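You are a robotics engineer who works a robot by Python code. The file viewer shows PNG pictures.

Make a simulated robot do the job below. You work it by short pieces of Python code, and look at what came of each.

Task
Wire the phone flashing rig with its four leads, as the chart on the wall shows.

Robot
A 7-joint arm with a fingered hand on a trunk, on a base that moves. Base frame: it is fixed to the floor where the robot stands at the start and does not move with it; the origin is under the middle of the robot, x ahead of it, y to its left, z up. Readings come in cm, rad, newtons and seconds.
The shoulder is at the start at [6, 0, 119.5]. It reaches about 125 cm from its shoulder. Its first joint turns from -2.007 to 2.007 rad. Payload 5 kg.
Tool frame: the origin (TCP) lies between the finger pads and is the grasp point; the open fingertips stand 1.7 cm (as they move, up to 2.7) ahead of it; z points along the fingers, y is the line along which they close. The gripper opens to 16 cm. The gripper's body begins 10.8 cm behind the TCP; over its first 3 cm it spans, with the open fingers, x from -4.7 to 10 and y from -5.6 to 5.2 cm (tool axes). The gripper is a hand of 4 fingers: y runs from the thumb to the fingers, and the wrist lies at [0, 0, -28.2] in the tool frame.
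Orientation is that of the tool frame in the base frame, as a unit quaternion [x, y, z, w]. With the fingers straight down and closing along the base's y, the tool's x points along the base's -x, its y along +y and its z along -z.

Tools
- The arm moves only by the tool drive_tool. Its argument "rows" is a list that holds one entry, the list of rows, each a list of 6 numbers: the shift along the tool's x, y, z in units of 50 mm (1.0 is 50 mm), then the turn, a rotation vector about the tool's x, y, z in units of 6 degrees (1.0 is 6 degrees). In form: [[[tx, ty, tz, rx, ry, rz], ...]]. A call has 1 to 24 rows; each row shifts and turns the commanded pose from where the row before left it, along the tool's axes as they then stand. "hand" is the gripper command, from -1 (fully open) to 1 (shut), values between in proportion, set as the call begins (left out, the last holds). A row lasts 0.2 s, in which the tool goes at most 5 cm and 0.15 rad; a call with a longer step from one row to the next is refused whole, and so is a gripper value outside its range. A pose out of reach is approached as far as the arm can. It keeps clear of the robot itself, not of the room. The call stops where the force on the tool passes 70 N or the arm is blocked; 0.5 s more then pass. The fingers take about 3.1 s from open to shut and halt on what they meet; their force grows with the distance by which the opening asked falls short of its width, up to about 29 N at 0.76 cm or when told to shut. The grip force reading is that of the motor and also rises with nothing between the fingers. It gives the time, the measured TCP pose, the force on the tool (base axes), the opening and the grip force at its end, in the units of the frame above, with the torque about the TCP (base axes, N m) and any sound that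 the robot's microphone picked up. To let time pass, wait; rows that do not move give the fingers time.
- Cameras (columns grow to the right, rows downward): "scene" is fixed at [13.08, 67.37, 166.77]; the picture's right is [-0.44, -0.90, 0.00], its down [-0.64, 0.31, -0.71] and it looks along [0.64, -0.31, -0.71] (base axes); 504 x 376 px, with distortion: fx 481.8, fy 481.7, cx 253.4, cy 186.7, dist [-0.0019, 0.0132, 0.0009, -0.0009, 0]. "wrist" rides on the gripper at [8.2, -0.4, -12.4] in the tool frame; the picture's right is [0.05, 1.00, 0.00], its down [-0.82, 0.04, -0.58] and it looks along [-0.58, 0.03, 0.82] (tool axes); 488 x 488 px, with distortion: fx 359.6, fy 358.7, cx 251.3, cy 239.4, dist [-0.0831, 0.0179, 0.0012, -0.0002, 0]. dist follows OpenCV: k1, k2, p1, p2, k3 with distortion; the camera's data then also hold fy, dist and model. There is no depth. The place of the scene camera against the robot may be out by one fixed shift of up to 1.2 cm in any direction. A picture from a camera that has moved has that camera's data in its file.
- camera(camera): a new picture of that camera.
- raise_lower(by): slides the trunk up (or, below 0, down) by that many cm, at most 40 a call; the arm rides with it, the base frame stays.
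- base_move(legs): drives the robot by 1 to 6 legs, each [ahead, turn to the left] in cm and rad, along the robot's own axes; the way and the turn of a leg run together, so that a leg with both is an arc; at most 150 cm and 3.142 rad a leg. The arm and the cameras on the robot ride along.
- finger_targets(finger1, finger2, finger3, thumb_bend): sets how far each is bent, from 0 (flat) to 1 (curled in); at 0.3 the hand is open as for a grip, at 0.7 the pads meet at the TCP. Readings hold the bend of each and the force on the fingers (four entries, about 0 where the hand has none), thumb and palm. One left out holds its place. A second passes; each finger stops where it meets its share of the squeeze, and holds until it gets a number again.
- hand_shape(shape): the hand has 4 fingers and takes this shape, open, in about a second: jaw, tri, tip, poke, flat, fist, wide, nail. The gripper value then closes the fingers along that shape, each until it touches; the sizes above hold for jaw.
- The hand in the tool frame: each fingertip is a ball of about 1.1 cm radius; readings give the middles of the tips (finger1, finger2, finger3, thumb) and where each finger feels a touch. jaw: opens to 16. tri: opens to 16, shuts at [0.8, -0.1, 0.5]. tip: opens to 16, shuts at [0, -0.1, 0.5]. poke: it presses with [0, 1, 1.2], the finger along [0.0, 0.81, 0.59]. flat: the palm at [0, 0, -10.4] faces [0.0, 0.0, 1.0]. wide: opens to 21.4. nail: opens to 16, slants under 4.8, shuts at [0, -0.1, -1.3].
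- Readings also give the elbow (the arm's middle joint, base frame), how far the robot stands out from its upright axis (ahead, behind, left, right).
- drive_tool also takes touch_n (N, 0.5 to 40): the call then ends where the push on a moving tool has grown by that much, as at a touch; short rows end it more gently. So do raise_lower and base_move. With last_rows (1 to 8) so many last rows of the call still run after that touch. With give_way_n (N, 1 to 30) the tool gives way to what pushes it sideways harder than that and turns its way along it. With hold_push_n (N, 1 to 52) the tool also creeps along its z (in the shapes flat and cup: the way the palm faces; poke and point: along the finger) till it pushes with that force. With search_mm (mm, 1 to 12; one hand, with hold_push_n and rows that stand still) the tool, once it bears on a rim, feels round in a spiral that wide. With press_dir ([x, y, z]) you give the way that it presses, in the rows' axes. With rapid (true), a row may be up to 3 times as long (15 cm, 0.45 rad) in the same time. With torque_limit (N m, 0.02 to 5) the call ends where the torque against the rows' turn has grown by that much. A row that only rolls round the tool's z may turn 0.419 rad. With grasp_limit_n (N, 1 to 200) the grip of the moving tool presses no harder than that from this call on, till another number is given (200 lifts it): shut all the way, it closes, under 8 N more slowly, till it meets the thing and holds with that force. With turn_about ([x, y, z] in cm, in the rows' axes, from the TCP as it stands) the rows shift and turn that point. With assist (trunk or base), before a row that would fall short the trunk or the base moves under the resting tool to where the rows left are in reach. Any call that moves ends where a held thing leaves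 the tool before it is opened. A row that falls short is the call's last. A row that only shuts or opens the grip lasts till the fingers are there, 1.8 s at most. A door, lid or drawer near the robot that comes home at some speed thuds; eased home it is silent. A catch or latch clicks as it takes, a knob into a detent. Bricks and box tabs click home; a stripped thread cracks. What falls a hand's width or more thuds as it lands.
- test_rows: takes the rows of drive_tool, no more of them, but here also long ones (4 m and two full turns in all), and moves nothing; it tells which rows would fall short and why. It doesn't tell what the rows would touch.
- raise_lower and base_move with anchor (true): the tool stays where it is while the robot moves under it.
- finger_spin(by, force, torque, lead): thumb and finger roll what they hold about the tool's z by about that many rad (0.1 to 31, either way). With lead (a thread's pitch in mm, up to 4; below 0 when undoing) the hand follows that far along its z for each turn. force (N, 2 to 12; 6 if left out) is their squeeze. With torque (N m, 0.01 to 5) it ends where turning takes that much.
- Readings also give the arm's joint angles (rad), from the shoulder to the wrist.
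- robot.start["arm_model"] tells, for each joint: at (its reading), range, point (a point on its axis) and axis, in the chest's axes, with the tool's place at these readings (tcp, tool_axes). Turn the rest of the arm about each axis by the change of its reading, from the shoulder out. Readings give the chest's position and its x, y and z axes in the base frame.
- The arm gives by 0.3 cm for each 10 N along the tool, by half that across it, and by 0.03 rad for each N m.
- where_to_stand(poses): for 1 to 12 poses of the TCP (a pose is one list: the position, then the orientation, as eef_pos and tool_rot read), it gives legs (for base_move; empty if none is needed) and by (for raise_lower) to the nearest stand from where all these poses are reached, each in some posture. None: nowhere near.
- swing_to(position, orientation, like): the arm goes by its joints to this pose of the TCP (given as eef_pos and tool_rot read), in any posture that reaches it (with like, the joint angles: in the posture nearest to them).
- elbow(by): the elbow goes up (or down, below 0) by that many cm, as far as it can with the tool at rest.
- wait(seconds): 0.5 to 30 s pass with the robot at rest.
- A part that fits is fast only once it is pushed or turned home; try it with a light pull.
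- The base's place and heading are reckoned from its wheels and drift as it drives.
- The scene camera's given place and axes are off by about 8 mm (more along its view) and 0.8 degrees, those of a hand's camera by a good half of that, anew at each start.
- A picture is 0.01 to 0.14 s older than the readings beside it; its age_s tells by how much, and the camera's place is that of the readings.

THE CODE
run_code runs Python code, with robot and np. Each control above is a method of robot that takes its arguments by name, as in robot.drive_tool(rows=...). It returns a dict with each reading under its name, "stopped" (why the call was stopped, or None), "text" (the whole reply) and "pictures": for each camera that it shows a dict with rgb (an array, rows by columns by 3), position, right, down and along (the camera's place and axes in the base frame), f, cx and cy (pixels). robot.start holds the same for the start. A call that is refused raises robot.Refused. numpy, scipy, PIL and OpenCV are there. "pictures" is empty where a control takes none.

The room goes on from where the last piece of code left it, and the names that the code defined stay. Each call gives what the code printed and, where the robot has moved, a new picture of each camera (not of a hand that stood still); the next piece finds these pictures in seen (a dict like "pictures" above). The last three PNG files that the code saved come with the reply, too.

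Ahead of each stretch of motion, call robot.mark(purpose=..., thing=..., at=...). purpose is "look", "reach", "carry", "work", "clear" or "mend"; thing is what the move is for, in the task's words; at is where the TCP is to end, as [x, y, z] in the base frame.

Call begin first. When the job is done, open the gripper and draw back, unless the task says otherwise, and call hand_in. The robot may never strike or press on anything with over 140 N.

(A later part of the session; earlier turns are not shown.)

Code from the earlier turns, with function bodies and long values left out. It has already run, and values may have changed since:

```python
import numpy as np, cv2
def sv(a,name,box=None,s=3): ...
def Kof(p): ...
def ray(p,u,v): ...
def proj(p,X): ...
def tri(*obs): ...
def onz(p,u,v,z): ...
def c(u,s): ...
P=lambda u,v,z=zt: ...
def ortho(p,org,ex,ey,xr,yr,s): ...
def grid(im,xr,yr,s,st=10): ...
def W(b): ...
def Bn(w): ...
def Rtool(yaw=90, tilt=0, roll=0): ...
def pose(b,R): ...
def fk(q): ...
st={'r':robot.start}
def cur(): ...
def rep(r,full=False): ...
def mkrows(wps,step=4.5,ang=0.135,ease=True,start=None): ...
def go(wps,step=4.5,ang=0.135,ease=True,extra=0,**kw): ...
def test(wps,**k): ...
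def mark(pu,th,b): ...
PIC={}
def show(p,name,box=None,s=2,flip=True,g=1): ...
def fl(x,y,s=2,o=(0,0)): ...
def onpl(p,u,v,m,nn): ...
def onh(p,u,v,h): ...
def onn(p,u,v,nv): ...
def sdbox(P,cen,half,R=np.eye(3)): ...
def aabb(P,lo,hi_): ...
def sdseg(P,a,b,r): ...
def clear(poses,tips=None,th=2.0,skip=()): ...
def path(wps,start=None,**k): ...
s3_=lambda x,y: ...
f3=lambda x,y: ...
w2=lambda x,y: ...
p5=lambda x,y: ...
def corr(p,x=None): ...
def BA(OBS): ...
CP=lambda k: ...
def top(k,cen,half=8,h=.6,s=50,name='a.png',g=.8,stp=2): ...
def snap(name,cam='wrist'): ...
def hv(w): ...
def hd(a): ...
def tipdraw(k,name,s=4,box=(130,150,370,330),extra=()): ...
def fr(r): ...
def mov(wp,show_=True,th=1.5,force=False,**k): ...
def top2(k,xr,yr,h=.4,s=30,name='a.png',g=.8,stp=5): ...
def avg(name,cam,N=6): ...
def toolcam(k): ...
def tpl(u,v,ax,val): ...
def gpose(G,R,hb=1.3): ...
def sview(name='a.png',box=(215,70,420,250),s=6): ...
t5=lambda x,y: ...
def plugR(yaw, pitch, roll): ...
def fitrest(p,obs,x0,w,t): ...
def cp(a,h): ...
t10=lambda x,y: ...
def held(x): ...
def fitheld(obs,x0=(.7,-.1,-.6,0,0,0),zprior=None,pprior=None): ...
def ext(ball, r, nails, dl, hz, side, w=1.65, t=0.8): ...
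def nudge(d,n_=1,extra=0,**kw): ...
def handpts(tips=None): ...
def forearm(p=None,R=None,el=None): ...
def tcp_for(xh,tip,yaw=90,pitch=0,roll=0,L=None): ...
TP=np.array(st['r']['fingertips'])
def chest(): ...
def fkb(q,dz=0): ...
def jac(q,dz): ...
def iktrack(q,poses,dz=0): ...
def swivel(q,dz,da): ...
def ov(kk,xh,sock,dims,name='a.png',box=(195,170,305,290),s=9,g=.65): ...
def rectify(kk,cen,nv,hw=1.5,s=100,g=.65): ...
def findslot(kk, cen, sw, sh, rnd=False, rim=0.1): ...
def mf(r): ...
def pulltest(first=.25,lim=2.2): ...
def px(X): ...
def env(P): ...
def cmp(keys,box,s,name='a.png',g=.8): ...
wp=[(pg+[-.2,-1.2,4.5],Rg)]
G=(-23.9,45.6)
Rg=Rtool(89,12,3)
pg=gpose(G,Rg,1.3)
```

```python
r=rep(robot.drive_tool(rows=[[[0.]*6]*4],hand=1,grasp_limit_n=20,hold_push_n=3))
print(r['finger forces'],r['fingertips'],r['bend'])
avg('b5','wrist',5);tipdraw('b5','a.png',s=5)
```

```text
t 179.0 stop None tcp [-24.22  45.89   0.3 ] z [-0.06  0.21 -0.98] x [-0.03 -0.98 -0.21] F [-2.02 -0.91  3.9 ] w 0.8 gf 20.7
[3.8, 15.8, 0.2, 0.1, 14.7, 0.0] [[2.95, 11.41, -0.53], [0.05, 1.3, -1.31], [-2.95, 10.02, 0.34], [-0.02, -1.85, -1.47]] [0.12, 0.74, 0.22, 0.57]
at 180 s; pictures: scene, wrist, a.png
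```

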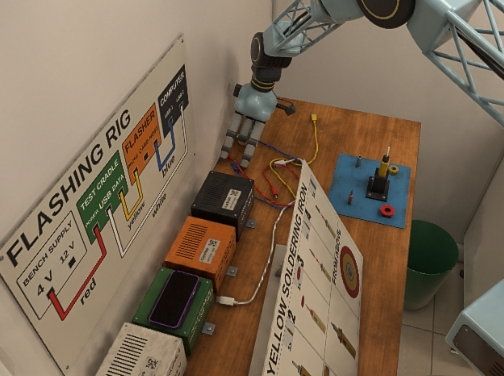

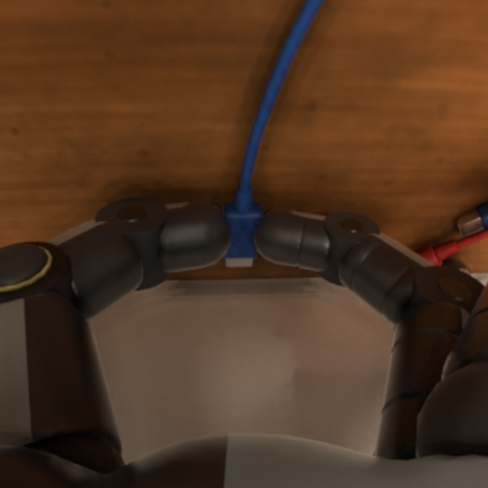

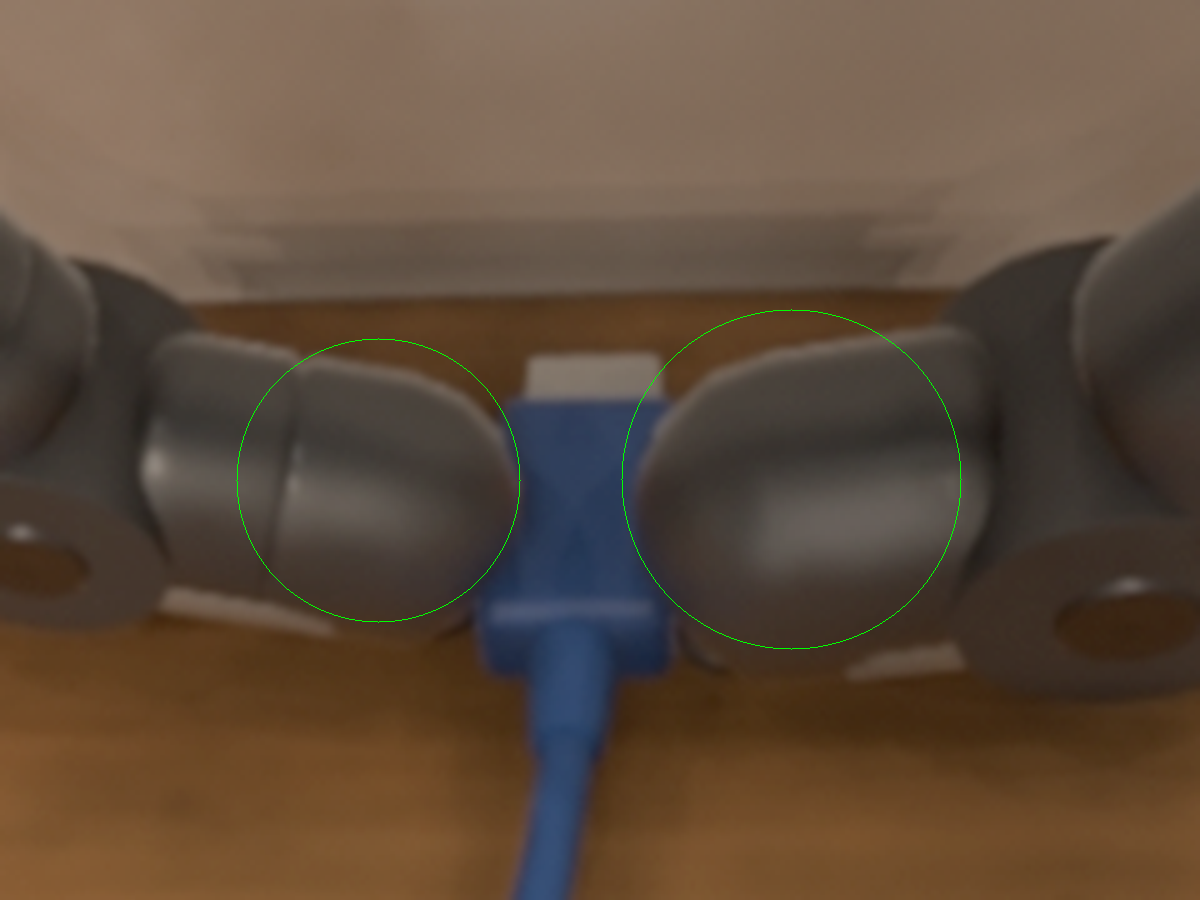

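```python
mark('mend','blue lead, swung over the white plug',(-40,35,11))
p,R=cur()
r=go([(p+[0,-.3,2.0],None)],step=.8,ease=False)
wp=[(np.array([-25.5,43.7,6.5]),Rtool(92,12,5)),(np.array([-30,42,10.]),Rtool(105,14,7)),(np.array([-36,39.5,11.3]),Rtool(125,15,8)),(np.array([-40.3,35,11.3]),Rtool(148,15,8))]
print(robot.test_rows(rows=[mkrows(wp,10,.3)])['text'])
r=mov(wp,step=2,ang=.1)
print(r['finger forces'],r['bend'],r['joint angles'])
avg('sh2','scene',5);cmp(['sh2'],(215,105,340,240),8,'b.png')
```

```text
t 180.6 stop None tcp [-24.19  45.4    2.26] z [-0.04  0.22 -0.97] x [-0.03 -0.98 -0.22] F [-0.64 -0.05 -0.4 ] w 0.82 gf 20.5
every row is in reach
fingertips at the last pose, as now bent (base frame): [[80.4, 20.3, 91.3], [87.9, 25.0, 92.4], [78.7, 25.8, 93.0], [91.0, 25.8, 92.2]]
clear {'table': (0.58, 'f1', 0), 'wall': (0.94, 'f3', 0)}
t 183.9 stop None tcp [-40.27  35.05  11.33] z [-0.29  0.02 -0.96] x [ 0.8  -0.54 -0.25] F [-0.64 -0.05  0.1 ] w 0.82 gf 20.0
[0.0, 15.4, 0.0, 0.0, 14.6, 0.0] [0.26, 0.74, 0.22, 0.57] [0.258, 0.887, 0.508, 1.623, -0.175, 0.855, -3.007]
at 184 s; pictures: scene, wrist, b.png
```

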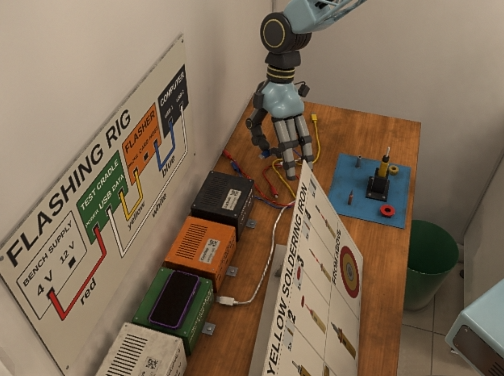

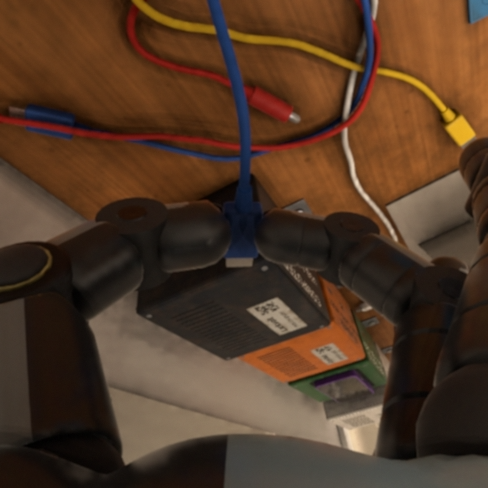

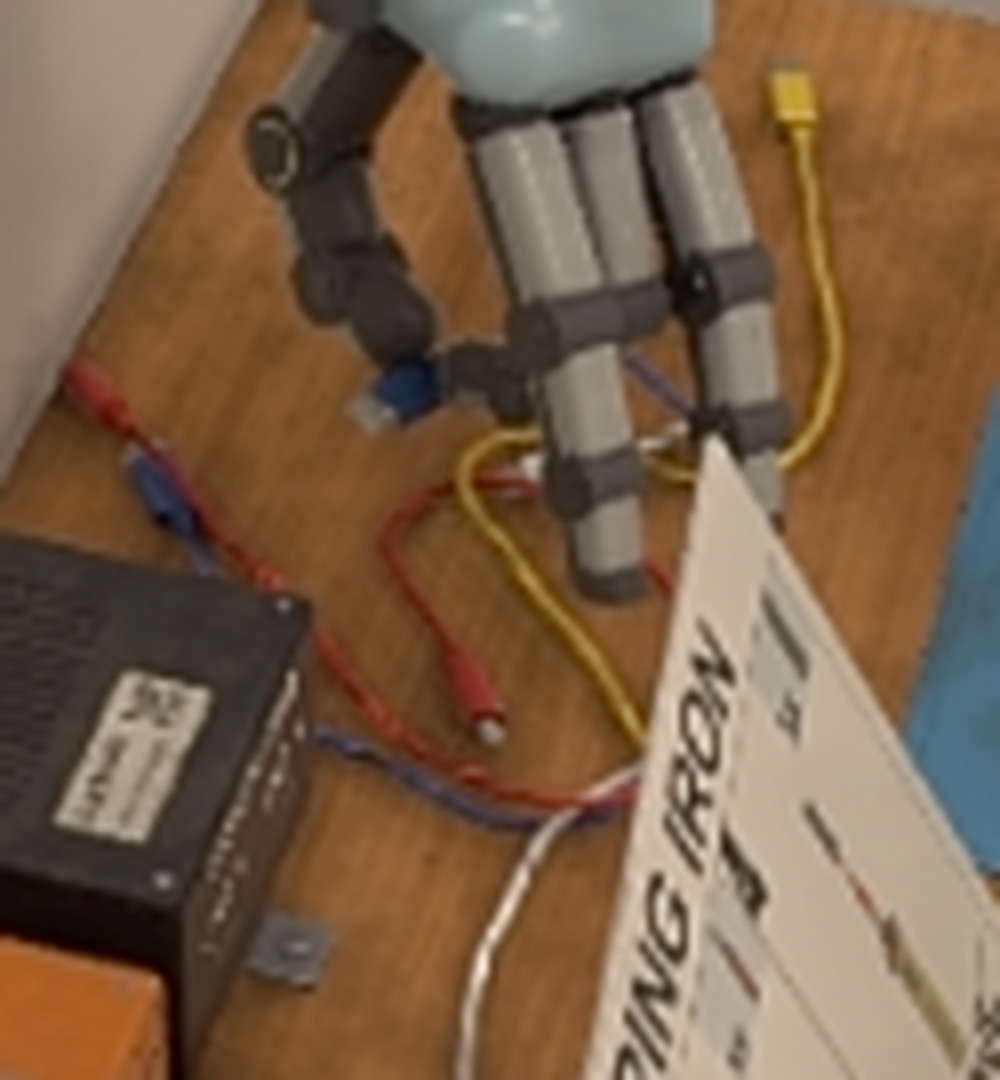

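```python
mark('mend','blue lead, swung over the white plug',(-41.5,33,10.5))
wp=[(np.array([-41.5,33,10.5]),Rtool(98,-10,7))]
r=mov(wp,step=2,ang=.12)
print(r['finger forces'],r['bend'],r['joint angles'])
avg('h3','wrist',5);show(PIC['h3'],'a.png',(120,230,488,488),3.4 if 0 else 3,g=.8)
avg('sh3','scene',5);cmp(['sh3'],(215,105,340,240),8,'b.png')
```

```text
clear {}
t 186.2 stop None tcp [-41.5   32.98  10.27] z [-0.09 -0.19 -0.98] x [ 0.16 -0.97  0.17] F [ 0.48 -0.37 -0.8 ] w 0.74 gf 19.9
[0.1, 15.7, 0.1, 0.1, 15.3, 0.0] [0.27, 0.74, 0.22, 0.57] [-0.059, 0.834, 0.192, 1.623, -0.18, 0.916, -2.061]
at 186 s; pictures: scene, wrist, a.png, b.png
```

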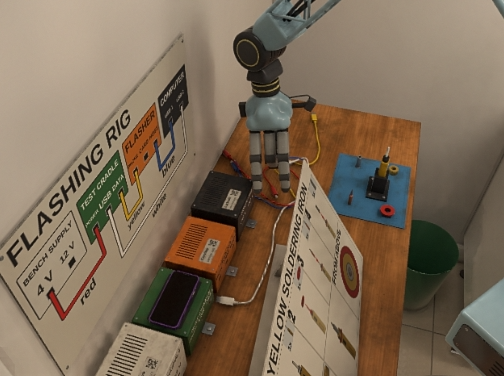

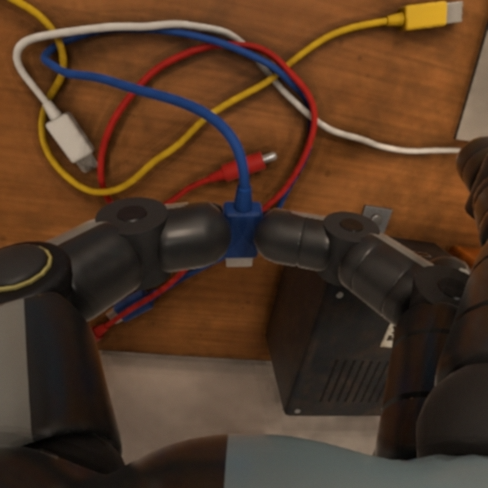

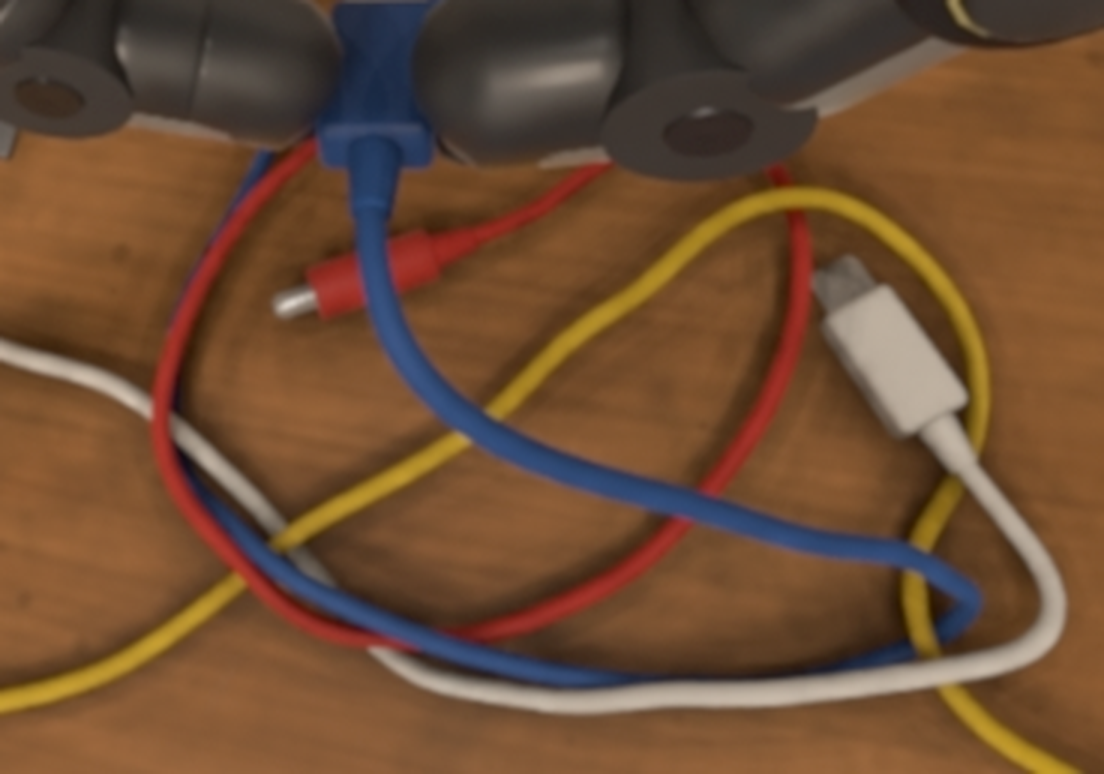

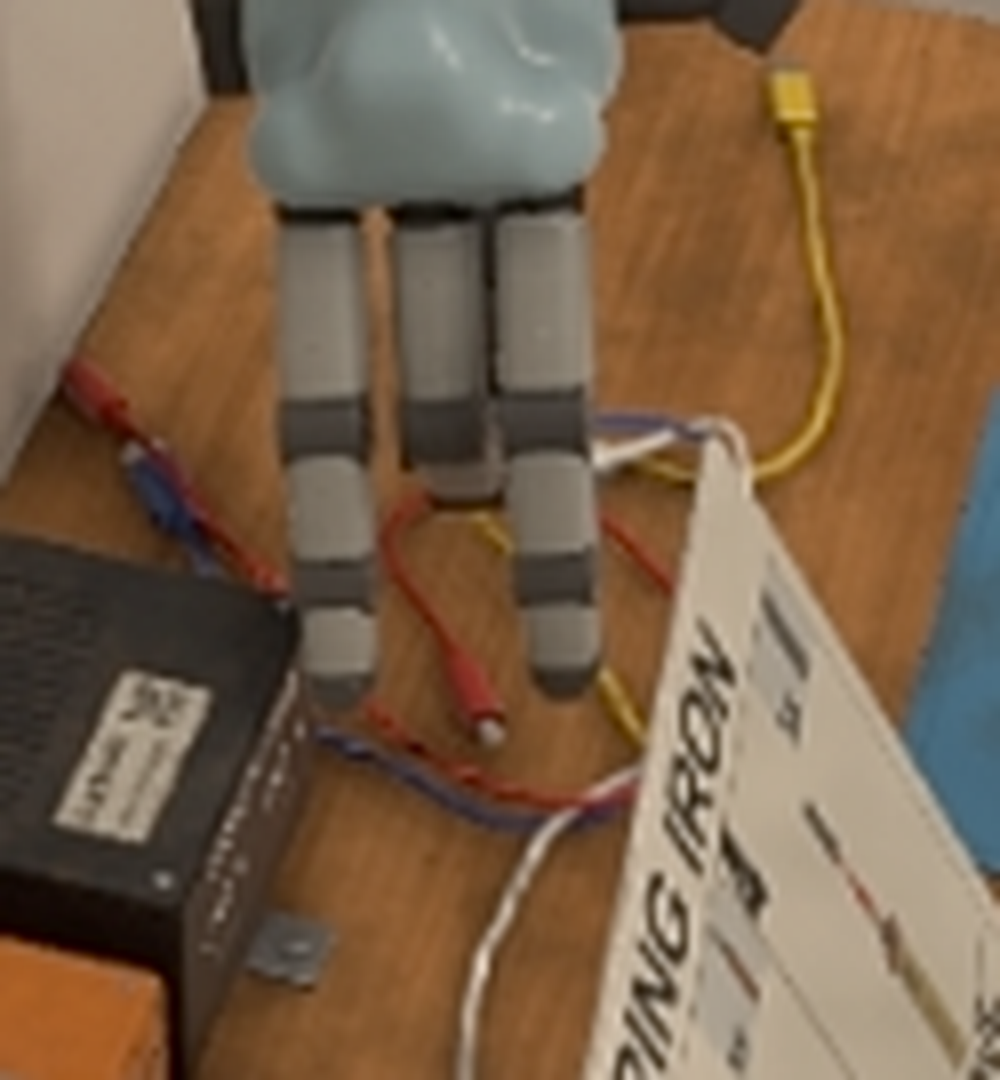

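```python
mark('mend','blue lead, drawn out of the weave',(-21,34,25))
wp=[(np.array([-35,34,14.]),Rtool(75,3,4)),(np.array([-27,34,20.]),Rtool(42,14,2)),(np.array([-21,34,25.]),Rtool(18,22,0))]
print(robot.test_rows(rows=[mkrows(wp,10,.3)])['text'])
r=mov(wp,step=2.2,ang=.12)
print(r['finger forces'],r['bend'],r['joint angles'],forearm())
avg('sh4','scene',5);cmp(['sh4'],(205,60,350,310),5,'b.png')
```

```text
every row is in reach
fingertips at the last pose, as now bent (base frame): [[104.0, 21.4, 103.5], [102.4, 12.9, 106.1], [109.2, 19.5, 105.8], [101.1, 10.2, 106.3]]
clear {}
t 189.5 stop None tcp [-20.96  34.1   25.08] z [ 0.36  0.11 -0.93] x [-0.88 -0.29 -0.38] F [ 0.68 -0.59 -0.7 ] w 0.73 gf 19.1
[0.0, 15.8, 0.0, 0.0, 14.6, 0.0] [0.27, 0.74, 0.22, 0.57] [-0.316, 0.648, -0.379, 1.667, 0.002, 0.548, -0.942] (29.3, array([-31.06,  30.87,  51.21]), array([-58.86,   4.64,  77.17]))
at 190 s; pictures: scene, wrist, b.png
```

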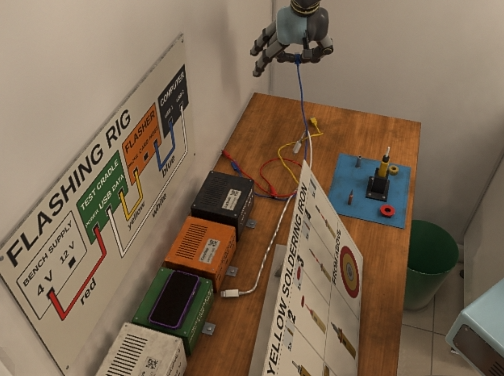

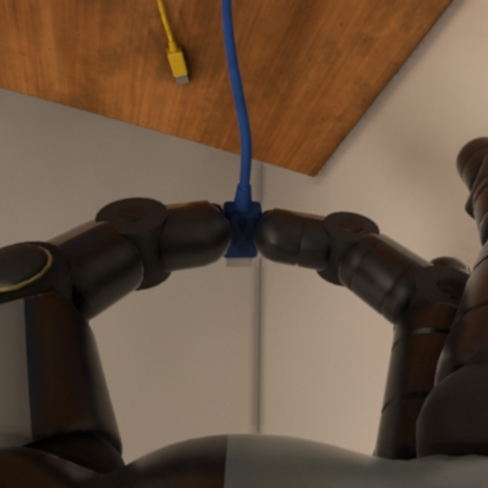

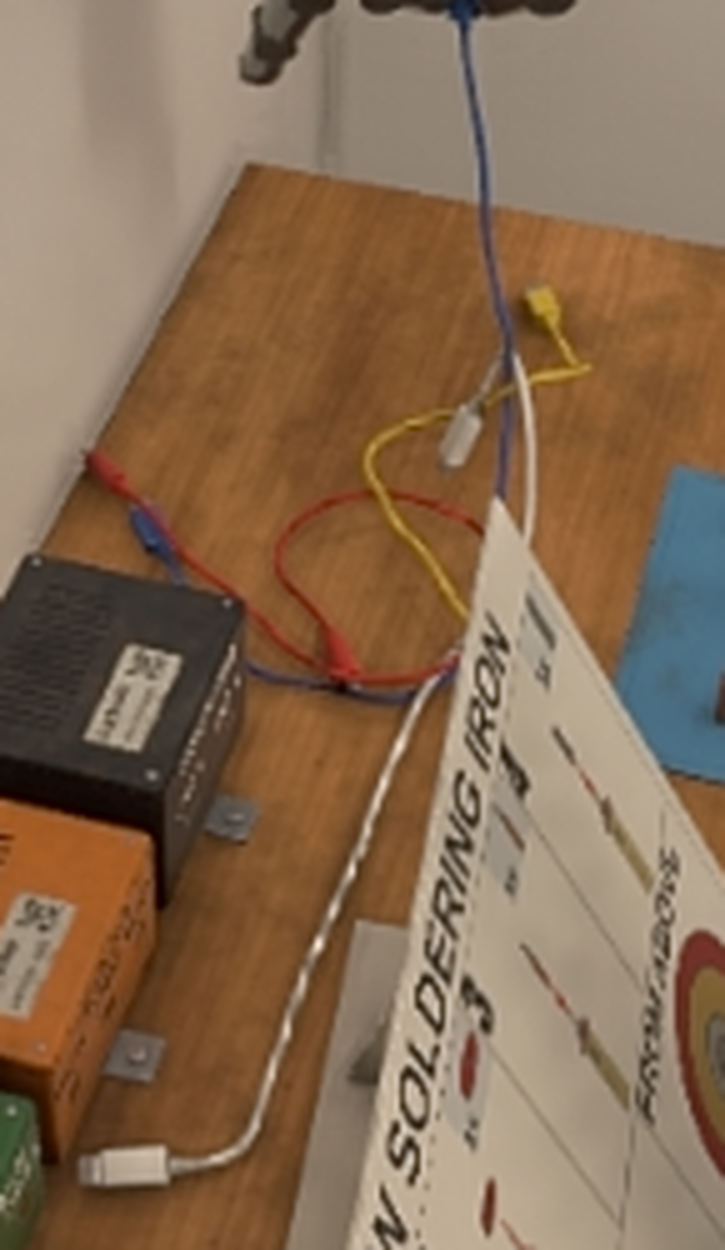

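```python
mark('mend','blue lead, drawn out of the weave',(-17,35.5,36))
wp=[(np.array([-17,35.5,36.]),Rtool(14,28,0))]
print(robot.test_rows(rows=[mkrows(wp,10,.3)])['text'])
r=mov(wp,step=2.5,ang=.12,extra=2)
print(mf(r),r['finger forces'],r['bend'],r['joint angles'],forearm())
avg('sh5','scene',5);cmp(['sh5'],(205,40,350,310),4,'b.png');cmp(['sh4','sh5'],(265,90,335,200),9,'a.png')
```

```text
every row is in reach
fingertips at the last pose, as now bent (base frame): [[108.7, 19.5, 114.2], [106.3, 11.3, 117.0], [113.5, 17.4, 117.1], [104.7, 8.6, 117.1]]
clear {}
t 191.7 stop None tcp [-16.87  35.56  36.01] z [ 0.46  0.12 -0.88] x [-0.86 -0.21 -0.47] F [-0.44 -0.41  0.2 ] w 0.73 gf 20.1
[ 0.29 -0.12 -0.61] [0.0, 15.7, 0.0, 0.0, 14.6, 0.0] [0.27, 0.74, 0.22, 0.57] [-0.375, 0.597, -0.487, 1.539, -0.045, 0.668, -0.866] (37.0, array([-29.7 ,  32.25,  60.9 ]), array([-61.02,   3.45,  78.89]))
at 192 s; pictures: scene, wrist, b.png, a.png
```

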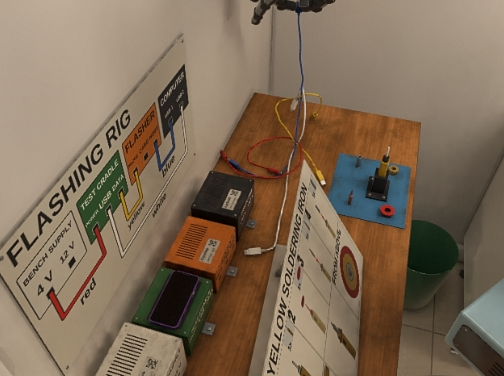

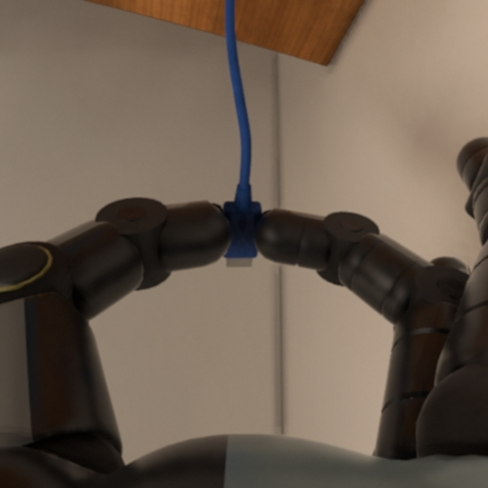

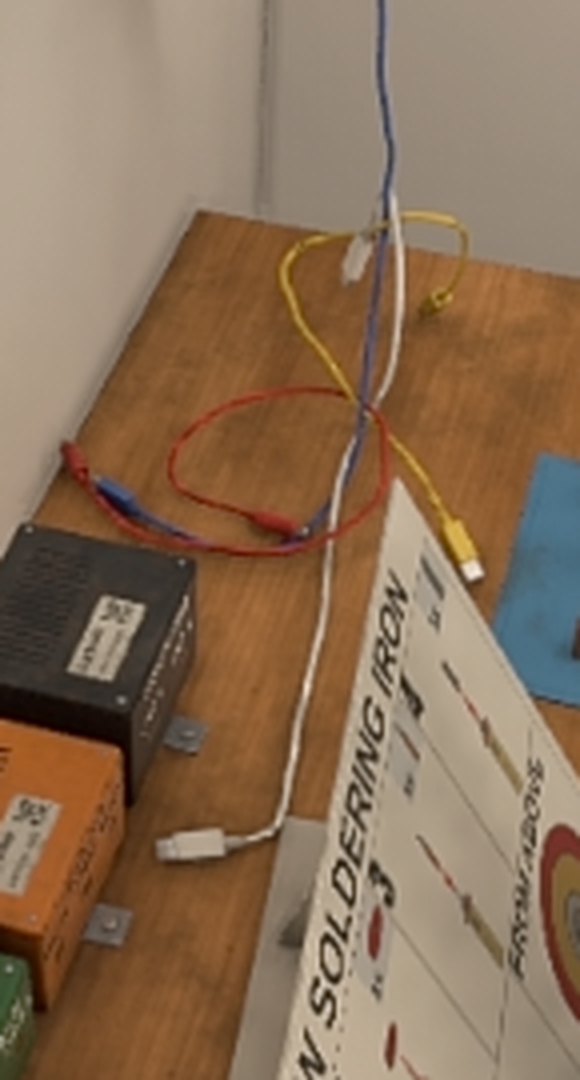

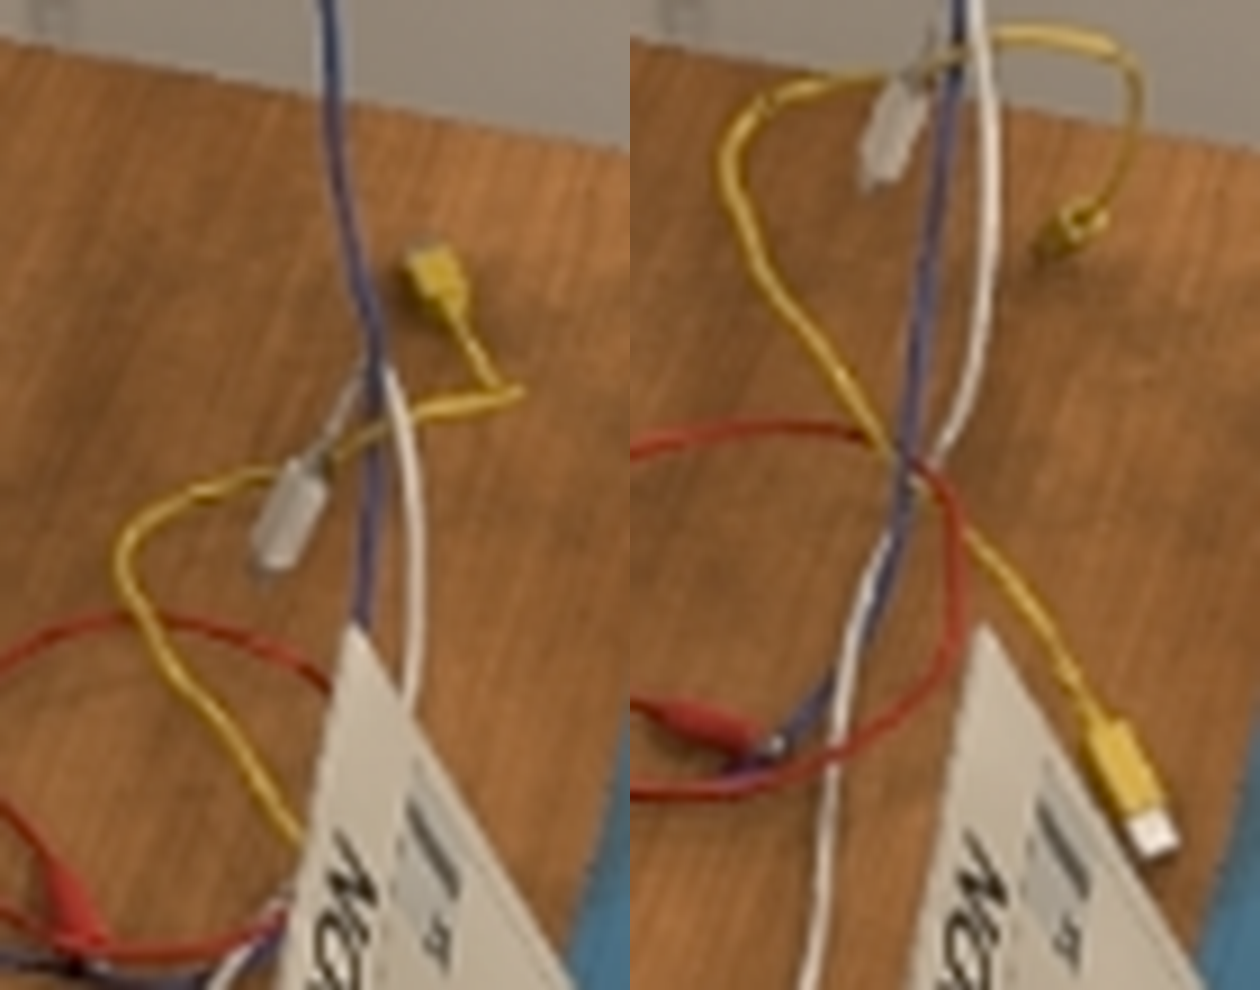

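```python
mark('mend','blue lead, laid down to unhook the white tail',(-12,38.5,21))
wp=[(np.array([-13,37.3,29.]),Rtool(22,22,0)),(np.array([-12,38.5,21.]),Rtool(35,15,2))]
r=mov(wp,step=2.2,ang=.12)
avg('sh6','scene',5);cmp(['sh6'],(205,50,360,270),5,'b.png')
```

```text
clear {'wall': (1.12, 'f3', 27)}
t 194.1 stop None tcp [-12.19  38.24  21.2 ] z [ 0.19  0.17 -0.97] x [-0.8  -0.55 -0.26] F [-0.02 -0.42 -0.3 ] w 0.74 gf 20.0
at 196 s; pictures: scene, wrist, b.png
```

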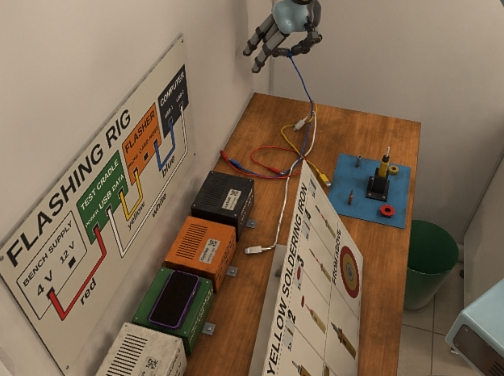

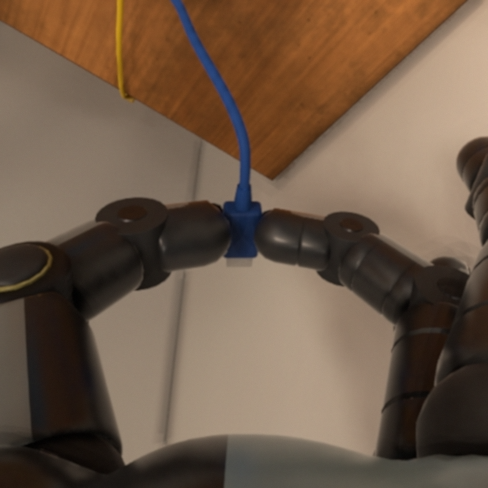

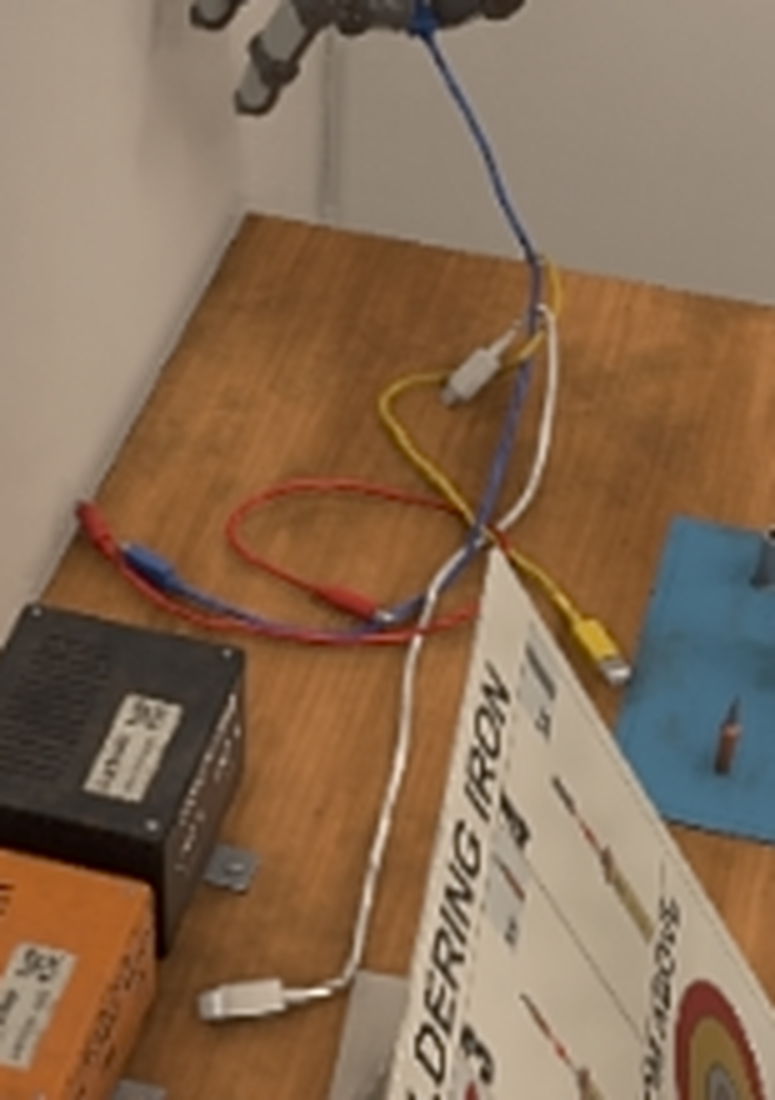

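```python
avg('sh6','scene',10);cmp(['sh6'],(262,90,335,190),11,'a.png')
top2('sh6',(-50,3),(16,51),h=0.5,s=22,name='b.png')
```

```text
at 196 s; pictures: a.png, b.png
```

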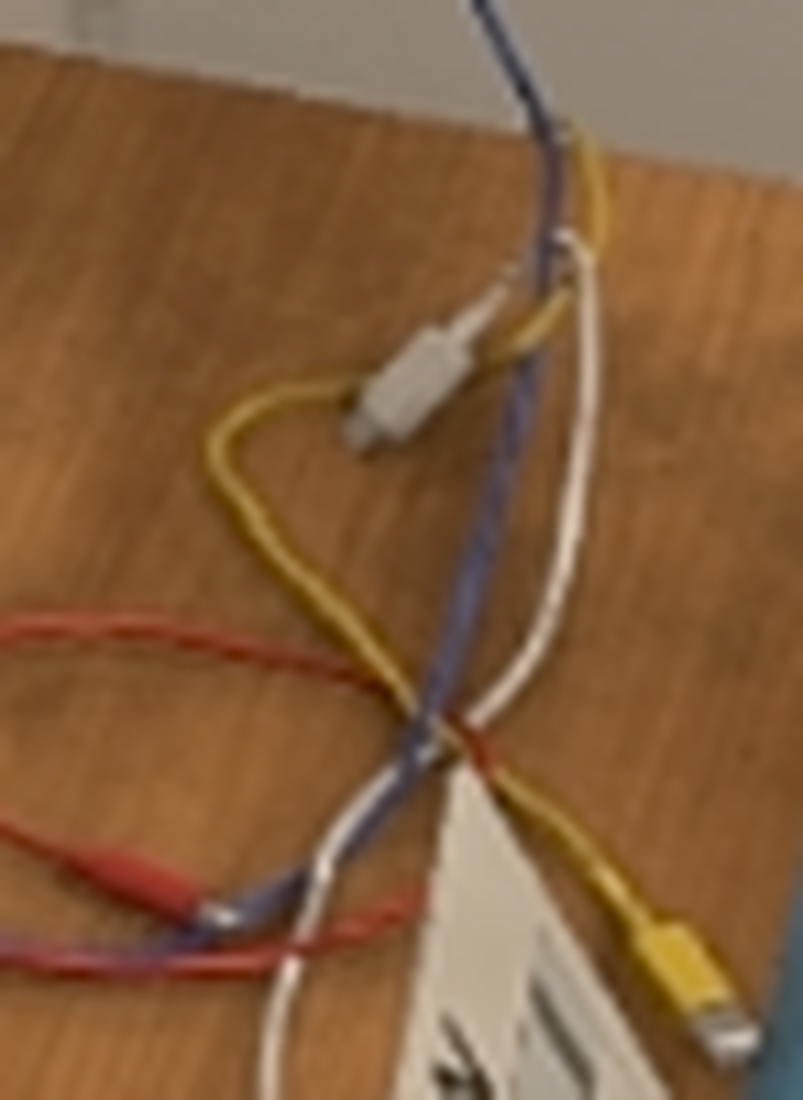

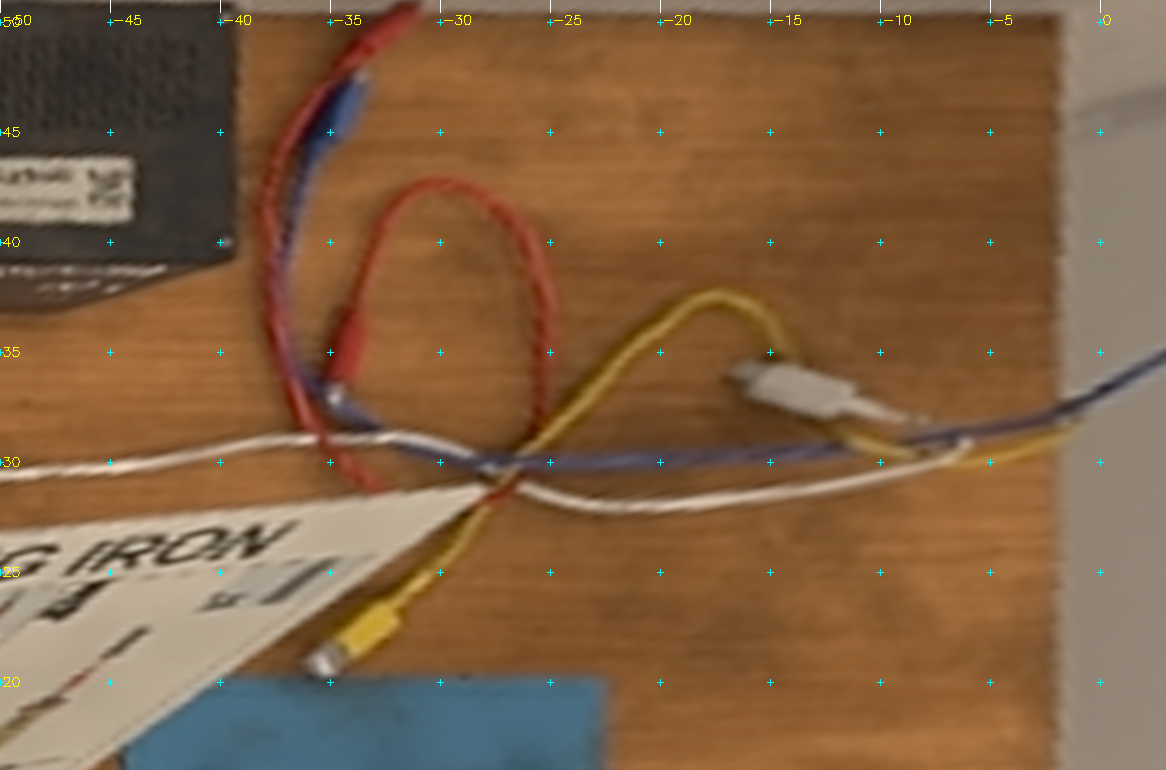

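```python
mark('mend','blue lead, laid back out of the white hook',(-30,39,11.5))
wp=[(np.array([-19,39,17.5]),Rtool(65,5,4)),(np.array([-25.5,39,13.5]),Rtool(90,-5,5)),(np.array([-30,39,11.5]),Rtool(105,-10,5))]
r=mov(wp,step=2.2,ang=.13)
avg('sh7','scene',5);cmp(['sh7'],(205,70,360,270),5,'b.png')
```

```text
clear {'wall': (1.04, 'wrist', 36)}
t 198.5 stop None tcp [-30.07  39.04  11.16] z [-0.04 -0.19 -0.98] x [ 0.27 -0.95  0.17] F [ 0.11 -0.71 -0.1 ] w 0.78 gf 19.5
at 198 s; pictures: scene, wrist, b.png
```

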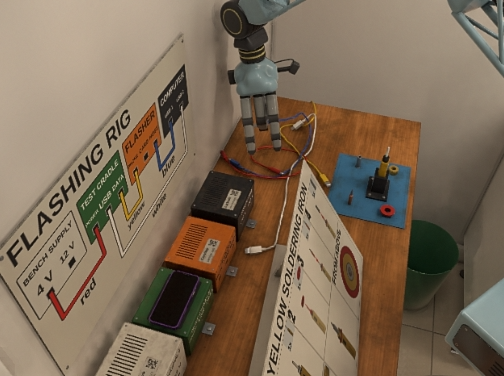

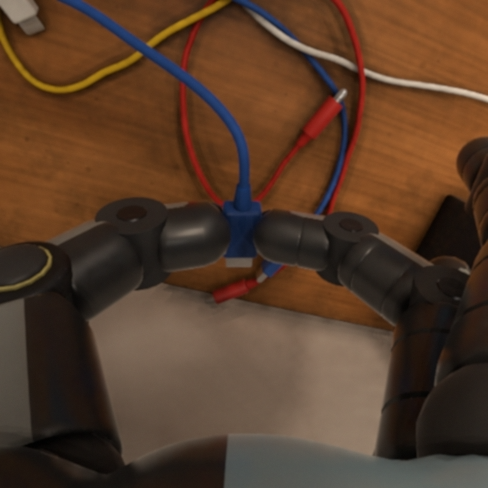

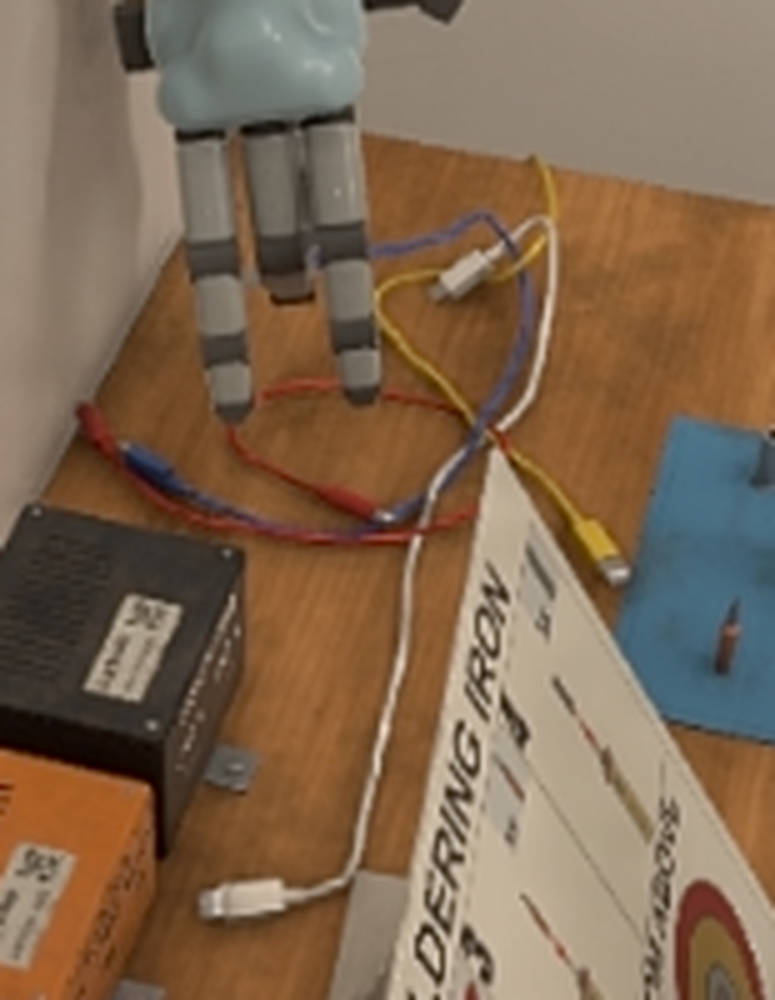

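```python
mark('mend','blue lead, drawing the yellow cord from under the white plug',(-41,36,13))
wp=[(np.array([-36,37.5,12.5]),Rtool(110,-6,6)),(np.array([-41.5,35.5,12.5]),Rtool(115,0,6))]
r=mov(wp,step=2.2,ang=.13)
avg('sh8','scene',8);cmp(['sh8'],(235,85,345,215),8,'b.png')
```

```text
clear {'wall': (1.03, 'wrist', 0)}
t 200.3 stop None tcp [-41.45  35.23  12.54] z [-0.1  -0.05 -0.99] x [ 0.42 -0.91  0.  ] F [ 0.16  0.42 -0.5 ] w 0.78 gf 19.6
at 200 s; pictures: scene, wrist, b.png
```

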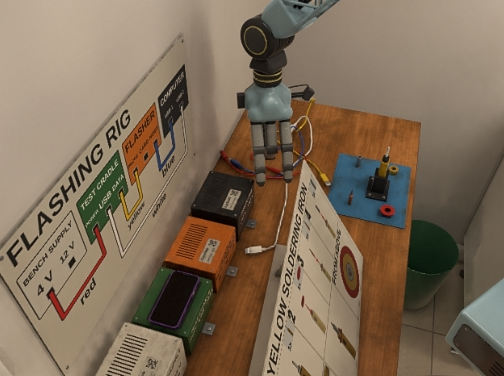

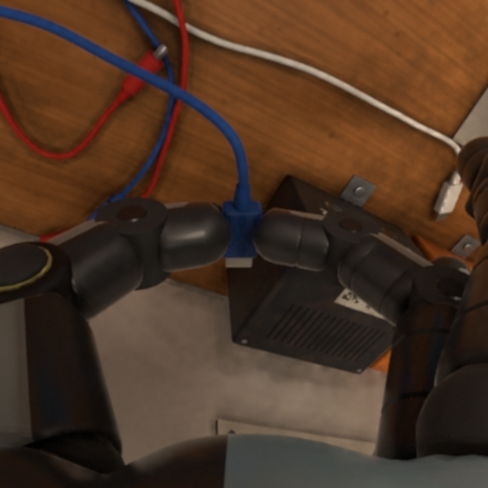

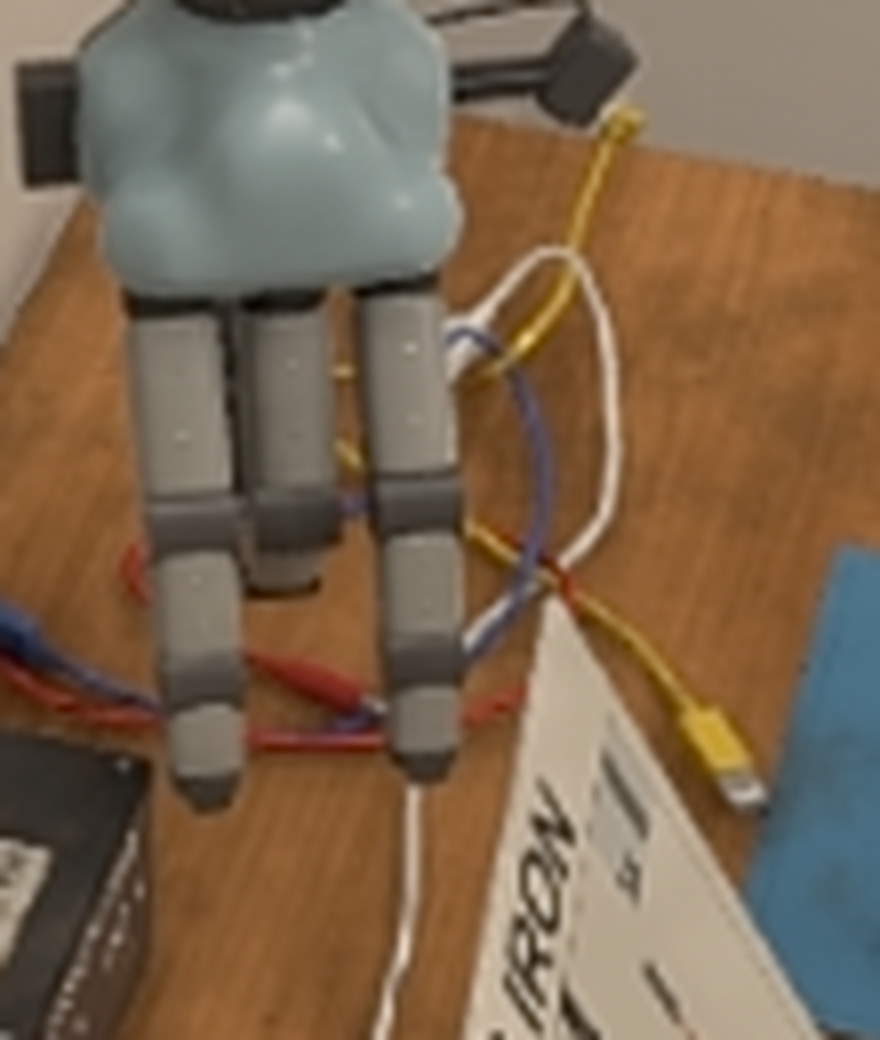

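```python
mark('mend','blue lead, peeled off the crossing',(-56,38,13.5))
wp=[(np.array([-48,36.5,13.2]),Rtool(122,0,6)),(np.array([-56,38,13.5]),Rtool(130,2,4))]
r=mov(wp,step=2.2,ang=.13)
print(forearm(),r['joint angles'])
avg('sh9','scene',8);cmp(['sh9'],(235,85,345,215),8,'b.png')
```

```text
clear {}
t 202.4 stop None tcp [-56.    38.42  13.5 ] z [-0.08 -0.02 -1.  ] x [ 0.64 -0.77 -0.04] F [-0.15 -0.14  0.2 ] w 0.77 gf 20.2
(16.0, array([-53.83,  38.9 ,  41.61]), array([-55.81,   6.25,  74.33])) [-0.169, 0.723, 0.309, 1.775, -0.202, 0.714, -2.372]
at 203 s; pictures: scene, wrist, b.png
```

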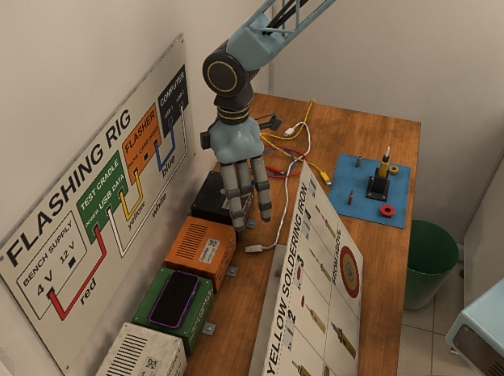

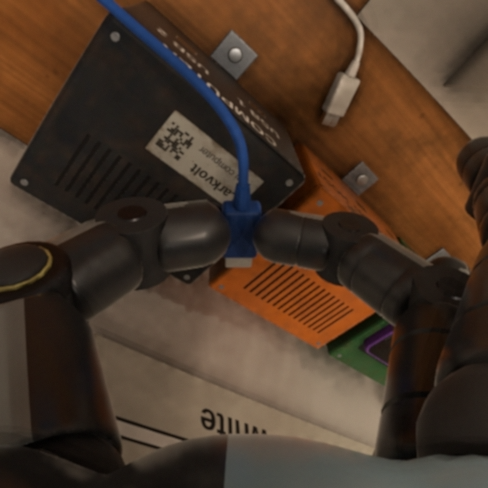

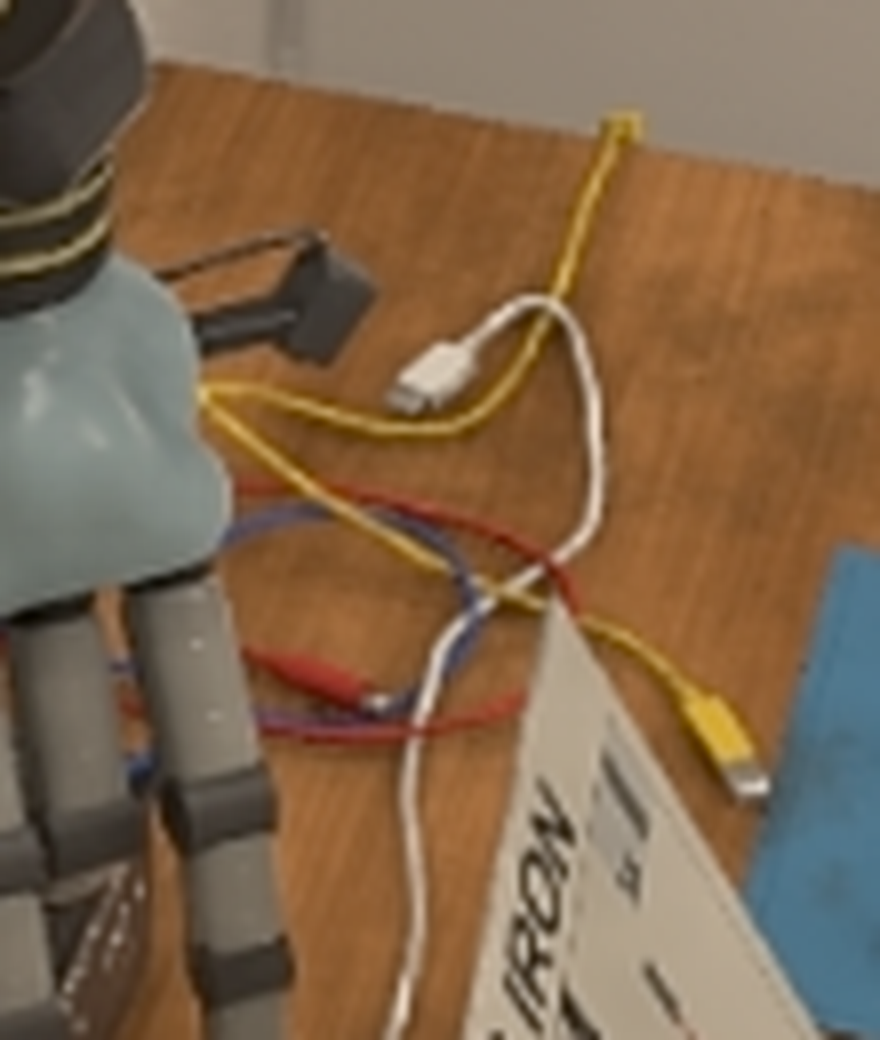

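```python
mark('mend','blue lead, peeled off the crossing',(-66,39,14.5))
wp=[(np.array([-66,39,14.5]),Rtool(135,2,4))]
r=mov(wp,step=2,ang=.13)
print(forearm(),r['joint angles'])
avg('sh10','scene',8);cmp(['sh10'],(235,85,345,215),8,'b.png')
```

```text
clear {}
t 204.5 stop None tcp [-66.12  38.89  14.48] z [-0.07 -0.02 -1.  ] x [ 0.7  -0.71 -0.04] F [ 0.32  0.84 -0.2 ] w 0.77 gf 19.8
(17.5, array([-64.07,  39.47,  42.6 ]), array([-60.28,   7.22,  75.46])) [-0.293, 0.696, 0.34, 1.812, -0.23, 0.703, -2.279]
at 205 s; pictures: scene, wrist, b.png
```

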